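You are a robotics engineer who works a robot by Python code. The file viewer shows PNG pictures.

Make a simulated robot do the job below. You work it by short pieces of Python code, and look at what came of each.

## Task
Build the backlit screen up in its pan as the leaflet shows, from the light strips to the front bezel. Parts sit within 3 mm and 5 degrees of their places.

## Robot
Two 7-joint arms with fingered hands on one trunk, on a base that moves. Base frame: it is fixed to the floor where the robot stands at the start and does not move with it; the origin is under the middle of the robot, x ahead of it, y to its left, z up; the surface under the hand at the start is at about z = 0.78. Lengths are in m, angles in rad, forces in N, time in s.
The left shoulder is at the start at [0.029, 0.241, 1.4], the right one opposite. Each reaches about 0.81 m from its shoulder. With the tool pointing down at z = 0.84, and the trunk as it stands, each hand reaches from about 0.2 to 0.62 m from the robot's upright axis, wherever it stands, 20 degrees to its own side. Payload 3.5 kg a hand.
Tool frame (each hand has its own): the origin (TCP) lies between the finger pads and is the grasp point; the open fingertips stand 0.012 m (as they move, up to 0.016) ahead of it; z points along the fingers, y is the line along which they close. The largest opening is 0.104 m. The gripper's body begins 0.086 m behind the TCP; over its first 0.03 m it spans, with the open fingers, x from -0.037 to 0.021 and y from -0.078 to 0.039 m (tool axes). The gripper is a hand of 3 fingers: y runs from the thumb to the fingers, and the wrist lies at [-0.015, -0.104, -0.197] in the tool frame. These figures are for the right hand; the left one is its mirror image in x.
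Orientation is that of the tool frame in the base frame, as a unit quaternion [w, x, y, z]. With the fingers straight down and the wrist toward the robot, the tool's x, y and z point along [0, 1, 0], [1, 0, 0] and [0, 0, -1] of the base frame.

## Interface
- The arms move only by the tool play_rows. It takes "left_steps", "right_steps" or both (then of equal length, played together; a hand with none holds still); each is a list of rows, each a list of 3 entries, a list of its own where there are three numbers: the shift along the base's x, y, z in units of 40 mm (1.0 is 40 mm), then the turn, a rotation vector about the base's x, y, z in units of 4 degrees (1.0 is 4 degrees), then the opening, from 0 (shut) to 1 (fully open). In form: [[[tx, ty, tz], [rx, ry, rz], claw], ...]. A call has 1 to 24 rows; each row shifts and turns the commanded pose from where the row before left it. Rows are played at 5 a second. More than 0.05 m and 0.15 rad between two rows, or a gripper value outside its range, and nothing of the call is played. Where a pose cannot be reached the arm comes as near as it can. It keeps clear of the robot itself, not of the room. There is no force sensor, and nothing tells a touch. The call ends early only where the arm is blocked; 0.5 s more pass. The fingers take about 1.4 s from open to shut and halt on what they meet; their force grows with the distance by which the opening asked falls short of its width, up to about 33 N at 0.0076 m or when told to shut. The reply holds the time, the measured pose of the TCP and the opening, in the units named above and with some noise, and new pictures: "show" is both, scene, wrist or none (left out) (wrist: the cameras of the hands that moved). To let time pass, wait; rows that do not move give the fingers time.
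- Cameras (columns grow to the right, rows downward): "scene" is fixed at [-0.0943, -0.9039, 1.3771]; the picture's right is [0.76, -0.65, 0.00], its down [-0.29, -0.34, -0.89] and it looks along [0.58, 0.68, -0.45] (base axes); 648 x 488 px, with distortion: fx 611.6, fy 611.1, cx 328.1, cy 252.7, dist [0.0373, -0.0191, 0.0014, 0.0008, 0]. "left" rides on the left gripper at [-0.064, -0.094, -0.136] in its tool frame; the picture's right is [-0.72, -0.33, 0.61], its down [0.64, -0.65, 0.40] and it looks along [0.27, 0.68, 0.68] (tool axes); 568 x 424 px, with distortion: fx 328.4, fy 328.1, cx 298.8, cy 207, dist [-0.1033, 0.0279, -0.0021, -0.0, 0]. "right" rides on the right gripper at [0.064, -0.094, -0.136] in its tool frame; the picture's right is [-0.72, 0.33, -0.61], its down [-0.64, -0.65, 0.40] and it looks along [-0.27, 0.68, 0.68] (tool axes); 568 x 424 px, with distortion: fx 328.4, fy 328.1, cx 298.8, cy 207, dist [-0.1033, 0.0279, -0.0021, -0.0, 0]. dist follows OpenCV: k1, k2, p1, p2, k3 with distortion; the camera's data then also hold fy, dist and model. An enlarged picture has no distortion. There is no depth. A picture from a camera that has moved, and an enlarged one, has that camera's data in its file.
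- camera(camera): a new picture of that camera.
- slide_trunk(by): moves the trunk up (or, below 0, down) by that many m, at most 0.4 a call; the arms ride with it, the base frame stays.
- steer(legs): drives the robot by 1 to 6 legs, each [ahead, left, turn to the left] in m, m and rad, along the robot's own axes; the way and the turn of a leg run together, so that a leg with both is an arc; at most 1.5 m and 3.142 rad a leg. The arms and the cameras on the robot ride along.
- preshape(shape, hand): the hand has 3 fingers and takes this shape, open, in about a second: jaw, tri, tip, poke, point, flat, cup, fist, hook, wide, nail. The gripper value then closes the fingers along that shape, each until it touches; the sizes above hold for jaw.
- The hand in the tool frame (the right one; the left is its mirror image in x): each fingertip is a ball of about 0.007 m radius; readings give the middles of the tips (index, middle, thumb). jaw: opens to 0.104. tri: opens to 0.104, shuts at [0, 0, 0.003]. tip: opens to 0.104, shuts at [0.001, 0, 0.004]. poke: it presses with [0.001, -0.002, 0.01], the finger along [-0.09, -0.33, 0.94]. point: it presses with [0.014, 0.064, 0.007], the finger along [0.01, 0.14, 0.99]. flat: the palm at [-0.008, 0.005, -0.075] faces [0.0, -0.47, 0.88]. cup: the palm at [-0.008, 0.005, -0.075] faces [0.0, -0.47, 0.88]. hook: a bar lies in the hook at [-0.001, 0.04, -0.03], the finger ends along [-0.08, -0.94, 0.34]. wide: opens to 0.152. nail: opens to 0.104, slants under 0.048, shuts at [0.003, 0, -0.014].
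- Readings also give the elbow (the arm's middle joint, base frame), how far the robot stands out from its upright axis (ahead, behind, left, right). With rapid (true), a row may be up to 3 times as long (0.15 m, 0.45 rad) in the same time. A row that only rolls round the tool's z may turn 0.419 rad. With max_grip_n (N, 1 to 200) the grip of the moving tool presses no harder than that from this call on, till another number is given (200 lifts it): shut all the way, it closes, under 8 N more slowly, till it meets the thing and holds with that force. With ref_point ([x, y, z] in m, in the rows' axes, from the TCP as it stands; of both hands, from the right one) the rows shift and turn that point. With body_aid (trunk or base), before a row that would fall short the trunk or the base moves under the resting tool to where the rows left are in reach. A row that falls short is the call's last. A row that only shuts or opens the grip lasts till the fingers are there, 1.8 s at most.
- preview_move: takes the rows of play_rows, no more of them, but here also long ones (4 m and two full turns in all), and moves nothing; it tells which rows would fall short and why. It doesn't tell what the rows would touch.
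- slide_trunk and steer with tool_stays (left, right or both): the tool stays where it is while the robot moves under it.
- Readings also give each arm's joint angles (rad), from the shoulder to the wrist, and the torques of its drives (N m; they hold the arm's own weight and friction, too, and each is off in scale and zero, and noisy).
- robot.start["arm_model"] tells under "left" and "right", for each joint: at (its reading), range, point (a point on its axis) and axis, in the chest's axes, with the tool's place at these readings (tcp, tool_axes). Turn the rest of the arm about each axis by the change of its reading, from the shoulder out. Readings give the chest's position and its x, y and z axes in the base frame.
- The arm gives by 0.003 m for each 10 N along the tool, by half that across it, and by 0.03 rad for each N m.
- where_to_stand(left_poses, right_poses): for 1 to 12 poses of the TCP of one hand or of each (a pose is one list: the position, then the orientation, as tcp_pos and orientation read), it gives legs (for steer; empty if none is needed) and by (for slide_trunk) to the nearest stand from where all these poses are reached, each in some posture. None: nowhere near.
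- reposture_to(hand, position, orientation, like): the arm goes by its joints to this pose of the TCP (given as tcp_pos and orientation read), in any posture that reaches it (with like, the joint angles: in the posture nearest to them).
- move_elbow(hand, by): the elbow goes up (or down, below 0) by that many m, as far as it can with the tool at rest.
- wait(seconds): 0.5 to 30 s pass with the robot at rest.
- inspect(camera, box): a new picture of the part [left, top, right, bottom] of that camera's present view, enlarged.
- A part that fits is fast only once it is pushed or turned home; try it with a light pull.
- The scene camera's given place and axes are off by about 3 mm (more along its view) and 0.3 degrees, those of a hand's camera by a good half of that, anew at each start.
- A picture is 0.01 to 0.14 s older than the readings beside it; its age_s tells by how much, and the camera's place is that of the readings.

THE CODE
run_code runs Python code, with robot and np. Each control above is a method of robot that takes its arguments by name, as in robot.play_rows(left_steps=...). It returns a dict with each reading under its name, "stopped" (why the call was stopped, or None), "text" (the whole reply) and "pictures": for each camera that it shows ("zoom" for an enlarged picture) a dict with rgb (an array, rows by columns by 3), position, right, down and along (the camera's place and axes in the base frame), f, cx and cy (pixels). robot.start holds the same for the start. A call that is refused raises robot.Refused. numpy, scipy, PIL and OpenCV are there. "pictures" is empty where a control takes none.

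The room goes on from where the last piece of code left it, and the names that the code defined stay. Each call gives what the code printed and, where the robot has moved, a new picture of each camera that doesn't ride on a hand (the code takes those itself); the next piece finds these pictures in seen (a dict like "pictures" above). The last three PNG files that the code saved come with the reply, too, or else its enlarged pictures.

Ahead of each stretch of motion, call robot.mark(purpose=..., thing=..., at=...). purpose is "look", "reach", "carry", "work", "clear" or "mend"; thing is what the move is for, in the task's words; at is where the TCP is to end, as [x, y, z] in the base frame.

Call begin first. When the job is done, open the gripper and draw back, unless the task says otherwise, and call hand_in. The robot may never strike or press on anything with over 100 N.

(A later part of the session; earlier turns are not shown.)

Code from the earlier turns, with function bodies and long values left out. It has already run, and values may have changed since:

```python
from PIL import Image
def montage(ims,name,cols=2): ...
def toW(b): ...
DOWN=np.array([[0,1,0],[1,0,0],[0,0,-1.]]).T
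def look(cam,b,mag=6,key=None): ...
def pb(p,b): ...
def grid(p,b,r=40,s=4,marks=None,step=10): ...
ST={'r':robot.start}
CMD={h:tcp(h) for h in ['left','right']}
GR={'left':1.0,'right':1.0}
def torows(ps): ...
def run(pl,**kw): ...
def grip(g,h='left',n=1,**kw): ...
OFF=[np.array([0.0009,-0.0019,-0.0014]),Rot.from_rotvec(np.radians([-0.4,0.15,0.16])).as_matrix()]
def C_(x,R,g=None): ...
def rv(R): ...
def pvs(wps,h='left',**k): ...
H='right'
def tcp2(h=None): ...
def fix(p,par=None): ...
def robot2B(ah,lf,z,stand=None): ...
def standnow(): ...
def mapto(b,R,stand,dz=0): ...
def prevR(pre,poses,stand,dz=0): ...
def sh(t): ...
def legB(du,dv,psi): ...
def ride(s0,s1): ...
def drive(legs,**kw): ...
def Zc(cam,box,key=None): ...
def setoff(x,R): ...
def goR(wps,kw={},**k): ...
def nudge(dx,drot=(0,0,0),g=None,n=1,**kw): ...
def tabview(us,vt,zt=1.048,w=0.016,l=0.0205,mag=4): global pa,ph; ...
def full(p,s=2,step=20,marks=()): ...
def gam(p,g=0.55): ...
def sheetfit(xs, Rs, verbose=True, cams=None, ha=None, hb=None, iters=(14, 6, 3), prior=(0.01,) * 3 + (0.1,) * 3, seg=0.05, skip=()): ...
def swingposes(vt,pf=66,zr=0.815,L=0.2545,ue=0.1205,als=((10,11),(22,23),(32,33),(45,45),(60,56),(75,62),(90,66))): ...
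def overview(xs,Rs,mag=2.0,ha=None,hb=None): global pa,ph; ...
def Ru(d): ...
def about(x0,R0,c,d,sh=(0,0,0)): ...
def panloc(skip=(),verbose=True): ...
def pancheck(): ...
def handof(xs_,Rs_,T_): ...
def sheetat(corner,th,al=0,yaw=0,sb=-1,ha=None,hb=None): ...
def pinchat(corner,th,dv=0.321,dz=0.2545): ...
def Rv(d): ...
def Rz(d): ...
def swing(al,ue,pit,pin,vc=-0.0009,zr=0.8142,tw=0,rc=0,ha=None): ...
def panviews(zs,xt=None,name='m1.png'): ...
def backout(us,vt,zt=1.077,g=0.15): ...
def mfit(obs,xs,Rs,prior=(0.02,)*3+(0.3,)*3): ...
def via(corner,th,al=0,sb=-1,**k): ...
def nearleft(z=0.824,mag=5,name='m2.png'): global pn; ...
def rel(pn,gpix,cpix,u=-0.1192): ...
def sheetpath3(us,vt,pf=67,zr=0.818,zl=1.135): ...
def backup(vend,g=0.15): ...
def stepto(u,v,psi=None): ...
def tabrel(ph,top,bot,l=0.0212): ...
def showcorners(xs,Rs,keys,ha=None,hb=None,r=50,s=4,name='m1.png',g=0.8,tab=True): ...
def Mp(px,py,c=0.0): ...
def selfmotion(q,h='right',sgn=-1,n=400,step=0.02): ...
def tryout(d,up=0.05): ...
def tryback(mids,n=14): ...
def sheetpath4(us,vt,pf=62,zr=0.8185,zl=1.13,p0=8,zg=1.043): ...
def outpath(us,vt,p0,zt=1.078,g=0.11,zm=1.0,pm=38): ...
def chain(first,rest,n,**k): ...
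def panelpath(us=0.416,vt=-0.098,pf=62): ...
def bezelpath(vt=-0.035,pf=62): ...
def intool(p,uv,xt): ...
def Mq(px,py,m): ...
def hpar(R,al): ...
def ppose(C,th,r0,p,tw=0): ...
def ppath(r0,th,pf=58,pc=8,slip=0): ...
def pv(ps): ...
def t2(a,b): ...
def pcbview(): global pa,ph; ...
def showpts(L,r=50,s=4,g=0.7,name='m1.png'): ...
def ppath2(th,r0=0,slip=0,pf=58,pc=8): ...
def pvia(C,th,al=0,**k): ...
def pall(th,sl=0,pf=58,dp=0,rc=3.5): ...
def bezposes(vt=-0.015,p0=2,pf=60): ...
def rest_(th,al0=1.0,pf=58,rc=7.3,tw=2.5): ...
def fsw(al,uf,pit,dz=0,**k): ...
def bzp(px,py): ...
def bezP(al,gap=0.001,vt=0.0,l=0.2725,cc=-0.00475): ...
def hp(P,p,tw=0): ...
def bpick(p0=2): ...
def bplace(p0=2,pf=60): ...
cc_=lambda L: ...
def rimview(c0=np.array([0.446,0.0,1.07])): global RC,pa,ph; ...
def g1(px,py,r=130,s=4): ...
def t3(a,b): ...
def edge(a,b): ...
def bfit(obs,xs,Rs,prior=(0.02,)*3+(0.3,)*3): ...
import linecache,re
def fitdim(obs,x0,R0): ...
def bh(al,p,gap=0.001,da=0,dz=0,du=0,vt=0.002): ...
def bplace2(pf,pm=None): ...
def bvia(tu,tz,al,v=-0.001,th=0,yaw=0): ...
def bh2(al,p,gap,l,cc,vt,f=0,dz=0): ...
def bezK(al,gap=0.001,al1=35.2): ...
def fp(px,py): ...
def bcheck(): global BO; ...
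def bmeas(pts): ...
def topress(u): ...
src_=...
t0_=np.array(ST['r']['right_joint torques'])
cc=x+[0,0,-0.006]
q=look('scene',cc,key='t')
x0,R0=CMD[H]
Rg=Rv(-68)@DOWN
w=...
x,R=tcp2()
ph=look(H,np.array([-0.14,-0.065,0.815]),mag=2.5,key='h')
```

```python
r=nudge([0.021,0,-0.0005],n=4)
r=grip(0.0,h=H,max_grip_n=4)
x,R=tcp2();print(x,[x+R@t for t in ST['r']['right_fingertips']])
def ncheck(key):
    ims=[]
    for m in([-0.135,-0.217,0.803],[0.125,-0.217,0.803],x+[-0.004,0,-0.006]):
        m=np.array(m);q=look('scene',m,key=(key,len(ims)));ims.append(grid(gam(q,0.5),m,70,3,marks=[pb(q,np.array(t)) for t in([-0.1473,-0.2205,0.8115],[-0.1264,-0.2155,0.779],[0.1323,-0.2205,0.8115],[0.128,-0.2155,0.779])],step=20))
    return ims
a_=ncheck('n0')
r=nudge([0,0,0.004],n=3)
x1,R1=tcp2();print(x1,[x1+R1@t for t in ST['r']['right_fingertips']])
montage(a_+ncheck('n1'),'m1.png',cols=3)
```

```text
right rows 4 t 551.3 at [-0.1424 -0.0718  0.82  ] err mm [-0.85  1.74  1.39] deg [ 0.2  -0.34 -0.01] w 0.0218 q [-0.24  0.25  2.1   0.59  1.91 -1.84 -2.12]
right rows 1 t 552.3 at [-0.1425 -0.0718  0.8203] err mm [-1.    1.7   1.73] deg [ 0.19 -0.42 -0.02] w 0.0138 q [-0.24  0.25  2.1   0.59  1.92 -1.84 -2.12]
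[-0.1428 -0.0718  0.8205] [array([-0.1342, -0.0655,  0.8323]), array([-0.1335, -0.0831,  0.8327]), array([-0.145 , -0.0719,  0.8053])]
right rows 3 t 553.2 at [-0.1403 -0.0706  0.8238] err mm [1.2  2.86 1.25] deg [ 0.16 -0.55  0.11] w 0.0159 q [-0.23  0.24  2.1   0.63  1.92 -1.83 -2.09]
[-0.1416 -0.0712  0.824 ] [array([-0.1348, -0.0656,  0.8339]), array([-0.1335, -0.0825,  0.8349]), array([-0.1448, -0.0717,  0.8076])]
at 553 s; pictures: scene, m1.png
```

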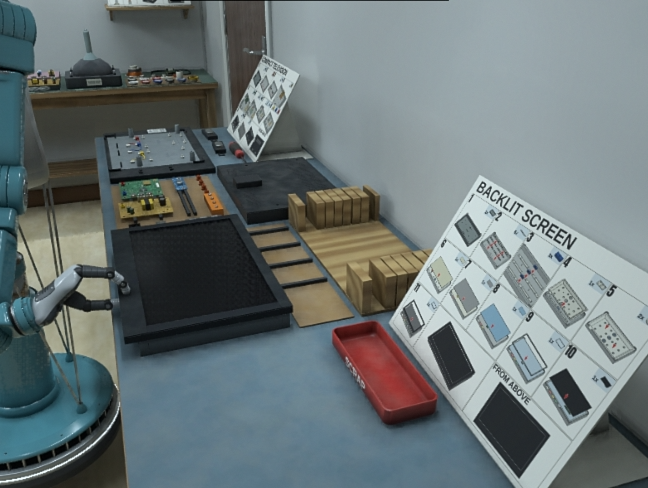

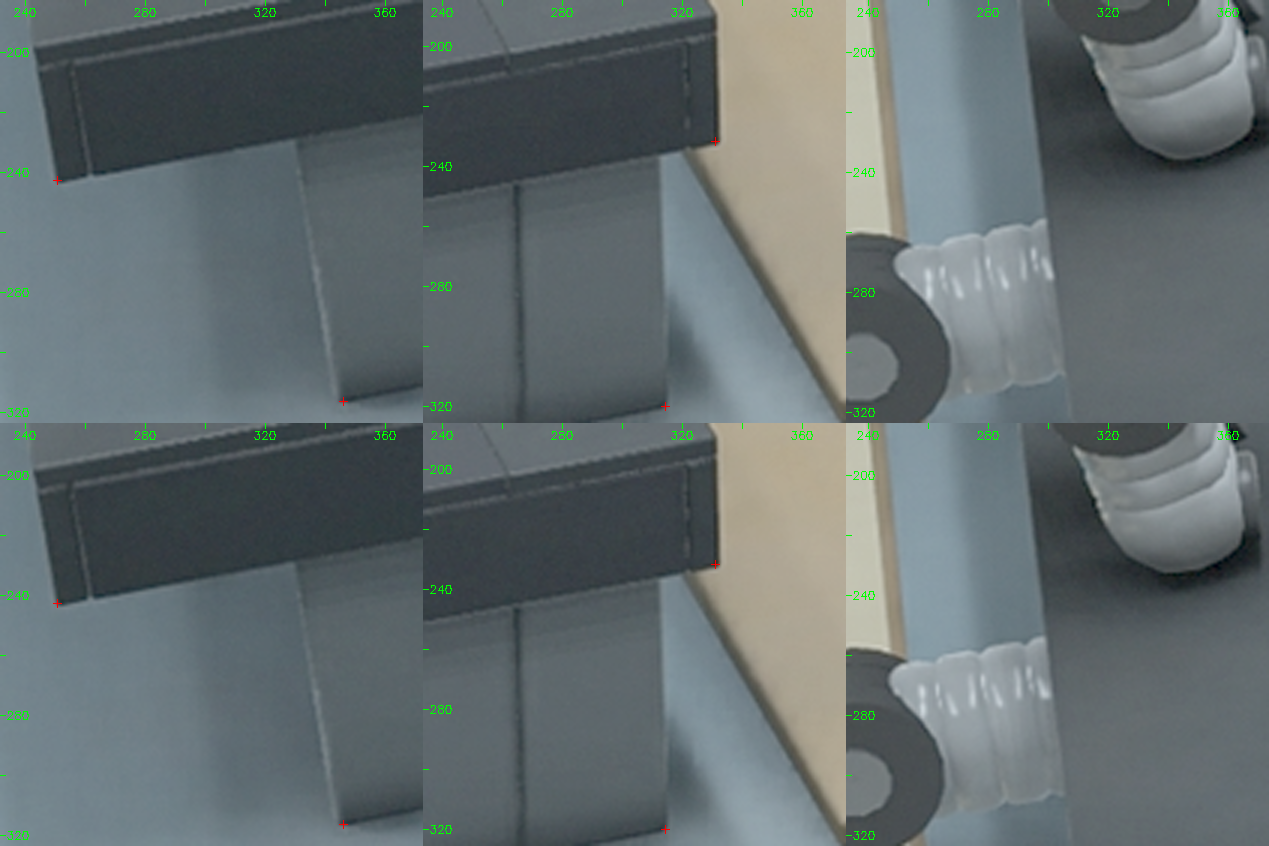

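```python
print(tcp2())
print(CMD[H])
montage(a_+ncheck('n2'),'m1.png',cols=3)
```

```text
(array([-0.1416, -0.0712,  0.824 ]), array([[-0.0019,  0.3705,  0.9288],
       [ 1.    , -0.0019,  0.0027],
       [ 0.0027,  0.9288, -0.3705]]))
(array([-0.1415, -0.0735,  0.8226]), array([[-0.    ,  0.3795,  0.9252],
       [ 1.    ,  0.    , -0.    ],
       [ 0.    ,  0.9252, -0.3795]]))
at 553 s; pictures: m1.png
```

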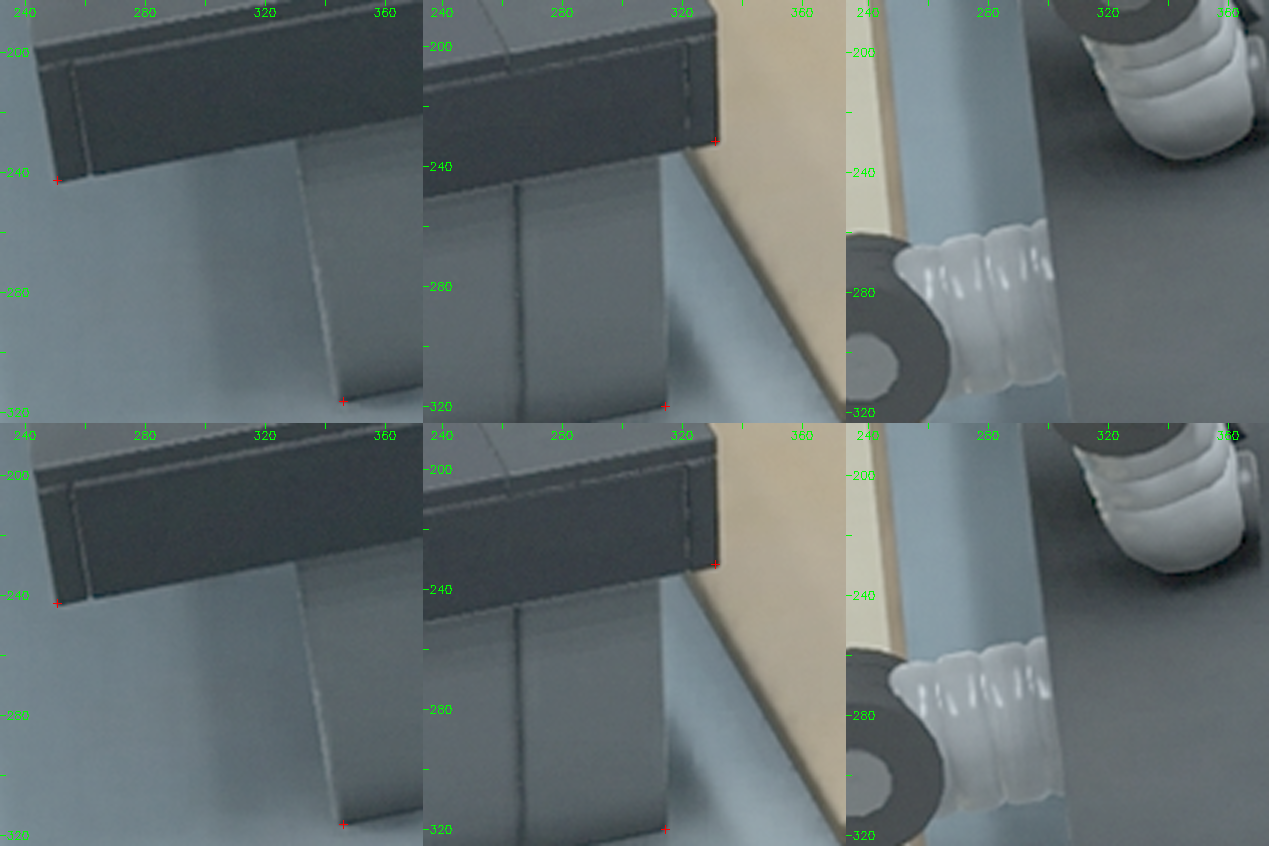

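```python
robot.mark(purpose='work',thing='front bezel (light pull to check that it holds)',at=list(toW(CMD[H][0]+[0,0,0.003])))
r=nudge([0,0,0.003],n=2)
print(tcp2())
montage(a_+ncheck('n3'),'m1.png',cols=3)
print(ST['r']['text'][:1500])
```

```text
right rows 2 t 553.9 at [-0.1421 -0.071   0.8259] err mm [-0.63  2.5   0.31] deg [ 0.19 -0.41 -0.05] w 0.0154 q [-0.22  0.22  2.1   0.66  1.92 -1.83 -2.07]
(array([-0.1423, -0.0716,  0.8267]), array([[ 0.0009,  0.3727,  0.9279],
       [ 1.    , -0.0035,  0.0005],
       [ 0.0034,  0.9279, -0.3727]]))
time: 553.9
left_tcp_pos: [-0.025, 1.1401, 0.8624]
left_orientation: [0.001, 0.214, 0.977, 0.001]
left_grip_width: 0.1026
left_shape: jaw
left_fingertips: [[-0.0062, 0.0535, 0.0039], [0.0098, 0.0594, 0.0039], [0.0005, -0.0602, 0.0021]]
left_joint angles: [-1.164, -0.344, 1.222, 2.014, -1.73, 0.716, 2.628]
left_joint torques: [-10.13, 0.2, 5.23, 1.9, 0.23, -0.47, 0.04]
left_elbow: [-0.0847, 0.7848, 1.1428]
right_tcp_pos: [0.2489, 0.0565, 0.8274]
right_orientation: [0.459, 0.682, 0.471, 0.32]
right_grip_width: 0.0154
right_shape: jaw
right_fingertips: [[0.0053, 0.0096, 0.0034], [-0.0113, 0.0132, 0.0034], [-0.0004, -0.0199, 0.0022]]
right_joint angles: [-0.22, 0.225, 2.103, 0.665, 1.92, -1.827, -2.072]
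right_joint torques: [-5.48, 8.44, 1.62, 5.17, 2.2, -1.28, 0.17]
right_elbow: [0.1465, 0.3144, 0.9723]
right joints allow a turn about the tool's z of: [0.698, -0.873]
trunk travel left (down, up): [-0.337, 0.417]
robot x, y, heading: [0.1579, 0.6468, 0.128]
stands out: [0.24, 0.288, 0.585, 0.625]
chest position: [0.1924, 0.6532, 1.2424]
chest axes: [[0.9875, 0.1219, -0.0998], [-0.1224, 0.9925, 0.0006], [0.0991, 0.0117, 0.995]]
at 554 s; pictures: scene, m1.png
```

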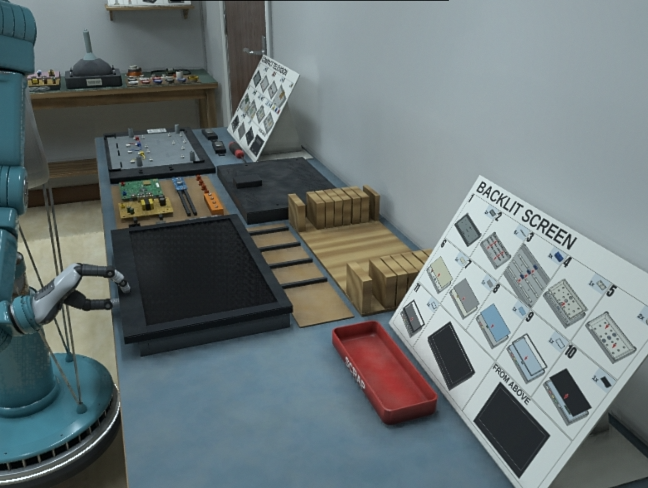

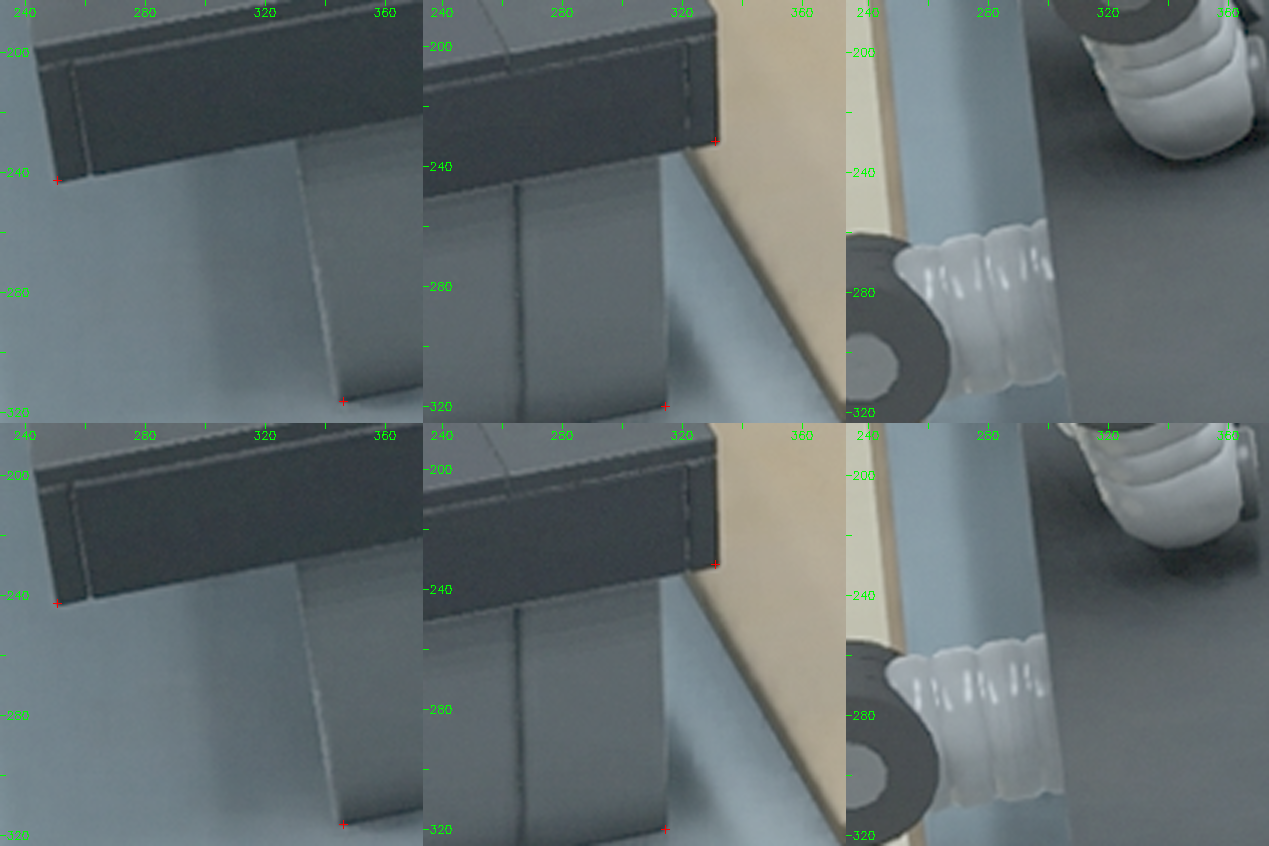

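```python
print(GR)
x0,R0=CMD[H]
w=[(x0+[0,0,-0.005],R0,0.27),(x0+[-0.025,0,-0.005],R0,0.35),(x0+[-0.05,0.01,0.03],R0,0.7),(x0+[-0.06,0.03,0.12],R0,1.0)]
print(pvs(w,h=H))
for w2 in [[(x0+[-0.025,0,-0.005],R0,0.35)],[(x0+[-0.025,0,-0.005],R0,0.35),(x0+[-0.035,0,0.04],R0,0.6),(x0+[-0.03,0,0.12],R0,1.0)]]:
    print(pvs(w2,h=H))
```

```text
{'left': np.float64(1.0), 'right': np.float64(0.0)}
(7, 'every row is in reach')
(2, 'every row is in reach')
(6, 'every row is in reach')
at 556 s; pictures: scene
```

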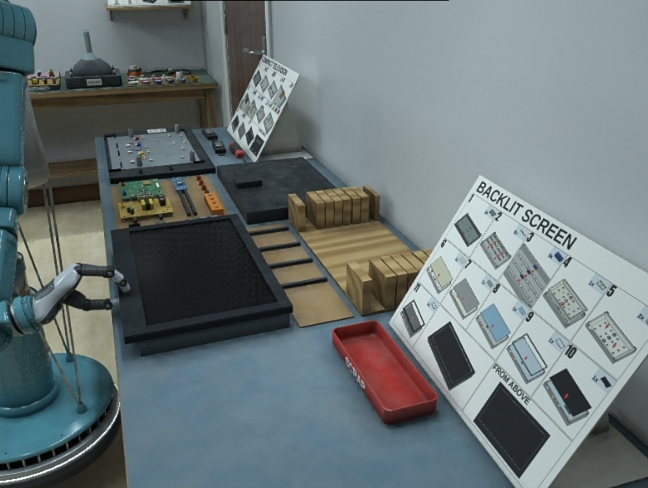

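```python
x0,R0=CMD[H]
xe=x0+[-0.06,0.03,0.12]
robot.mark(purpose='clear',thing='front bezel',at=list(toW(xe)))
p1=[(x0,R0,GR[H]),(x0+[0,0,-0.003],R0,0.16),(x0+[-0.001,0,-0.0045],R0,0.25),(x0+[-0.008,0,-0.0045],R0,0.27),(x0+[-0.022,0,-0.004],R0,0.29)]
rest=[(x0+[-0.036,0.002,0.004],R0,0.36),(x0+[-0.046,0.007,0.028],R0,0.52),(x0+[-0.052,0.015,0.060],R0,0.70),(x0+[-0.057,0.023,0.092],R0,0.86),(x0+[-0.0595,0.028,0.112],R0,0.96),(xe,R0,1.0)]
ps=p1+rest
print(robot.preview_move(right_steps=torows(ps))['text'].split('\n')[0])
r=run({H:ps})
bcheck()
```

```text
every row is in reach
right rows 10 t 558.5 at [-0.2028 -0.0394  0.9476] err mm [-1.35  4.1   2.  ] deg [ 0.22 -0.35  0.08] w 0.0924 q [-0.13 -0.03  2.3   1.45  2.04 -1.82 -1.49]
at 559 s; pictures: scene, m1.png
```

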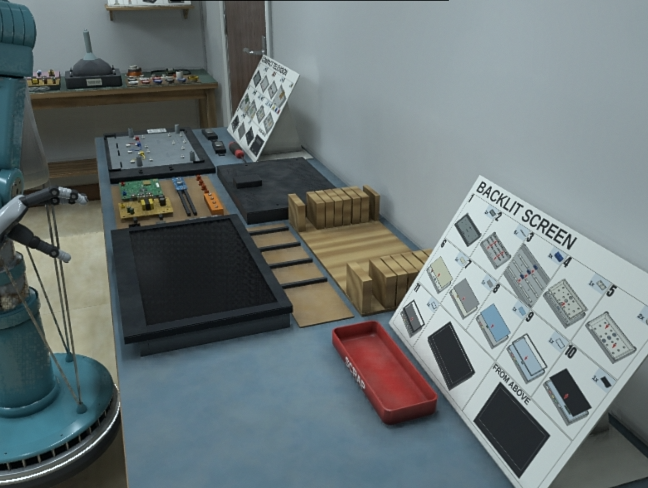

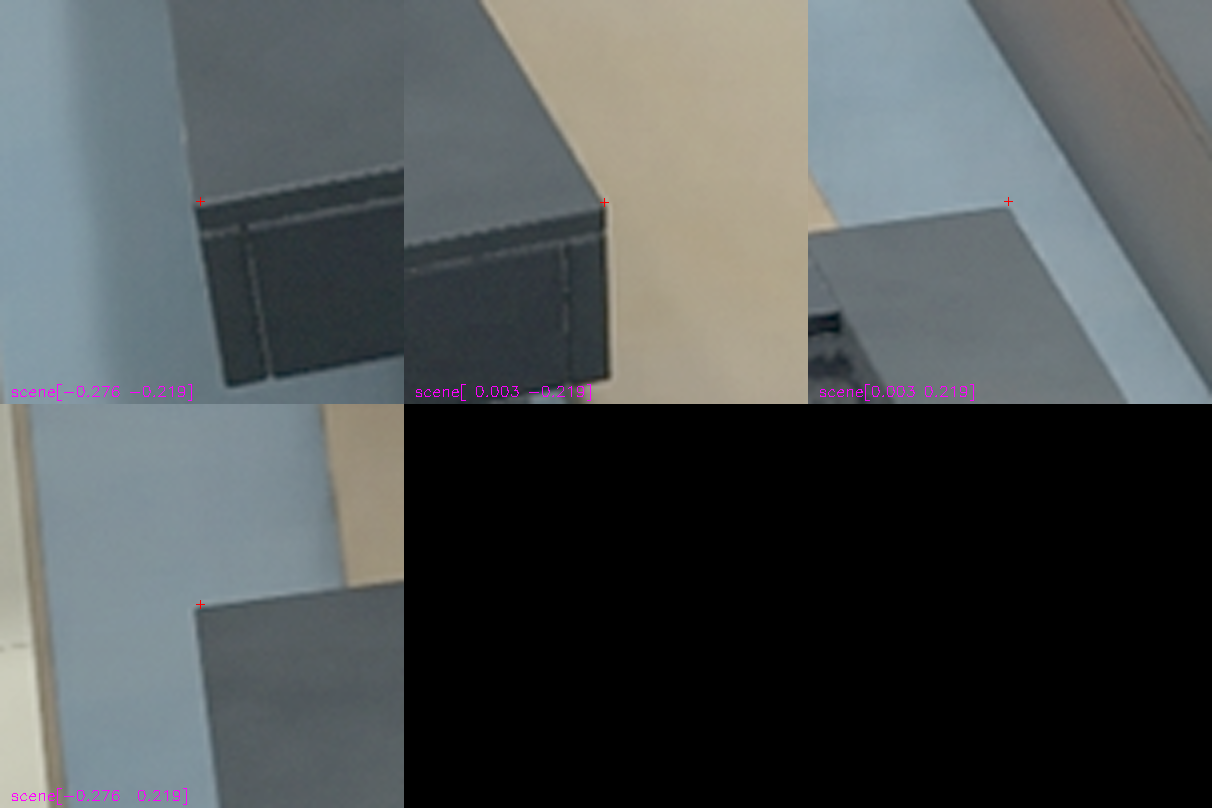

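```python
from PIL import Image
def sv(a,n,g=0.6,s=1.5):
    a=(255*(np.asarray(a)/255.)**g).astype(np.uint8);im=Image.fromarray(a);im.resize((int(im.width*s),int(im.height*s)),Image.LANCZOS).save(n)
z1=robot.inspect(camera='scene',box=[90,170,400,402])['pictures']['zoom']['rgb'];sv(z1,'f1.png')
z2=robot.inspect(camera='scene',box=[385,170,648,488])['pictures']['zoom']['rgb'];sv(z2,'f2.png',g=1,s=2)
z3=robot.camera(camera='right')['pictures']['right']['rgb'];sv(z3,'f3.png',g=0.7)
```

```text
at 561 s; pictures: f1.png, f2.png, f3.png
```

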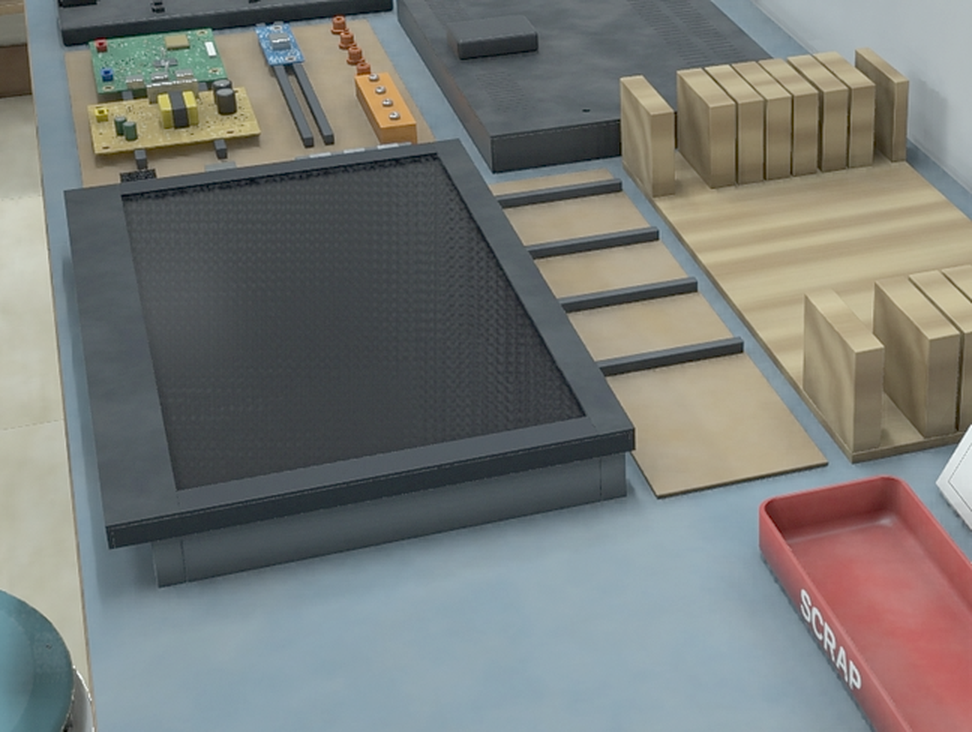

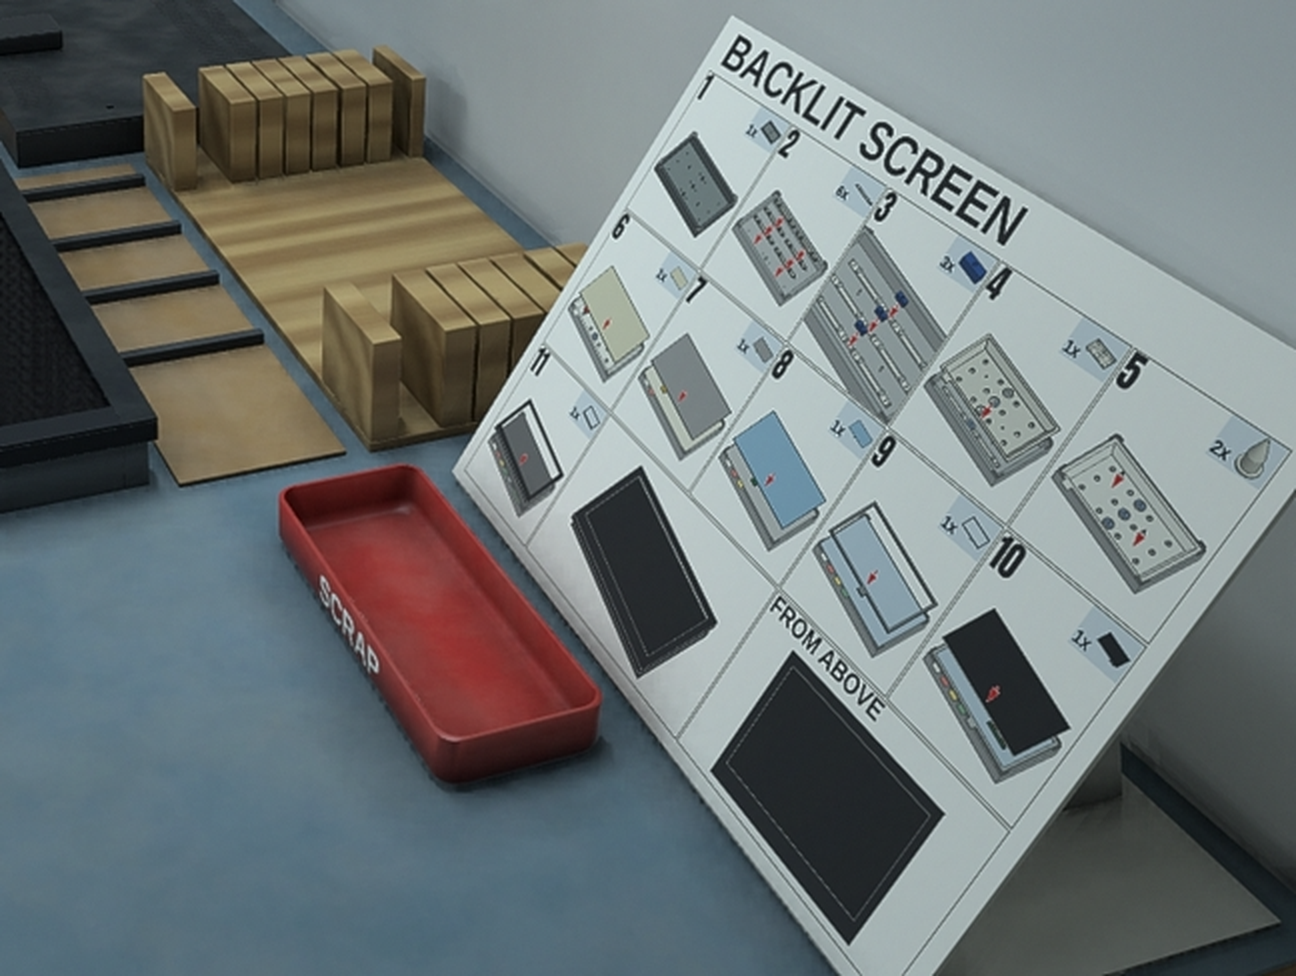

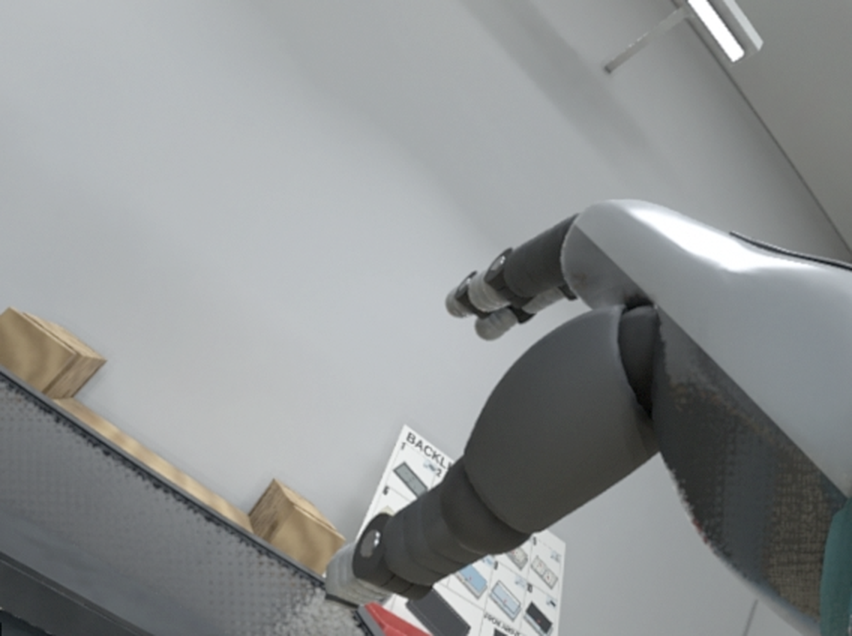

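Request:
hand_in()

```text
Handed in.
```

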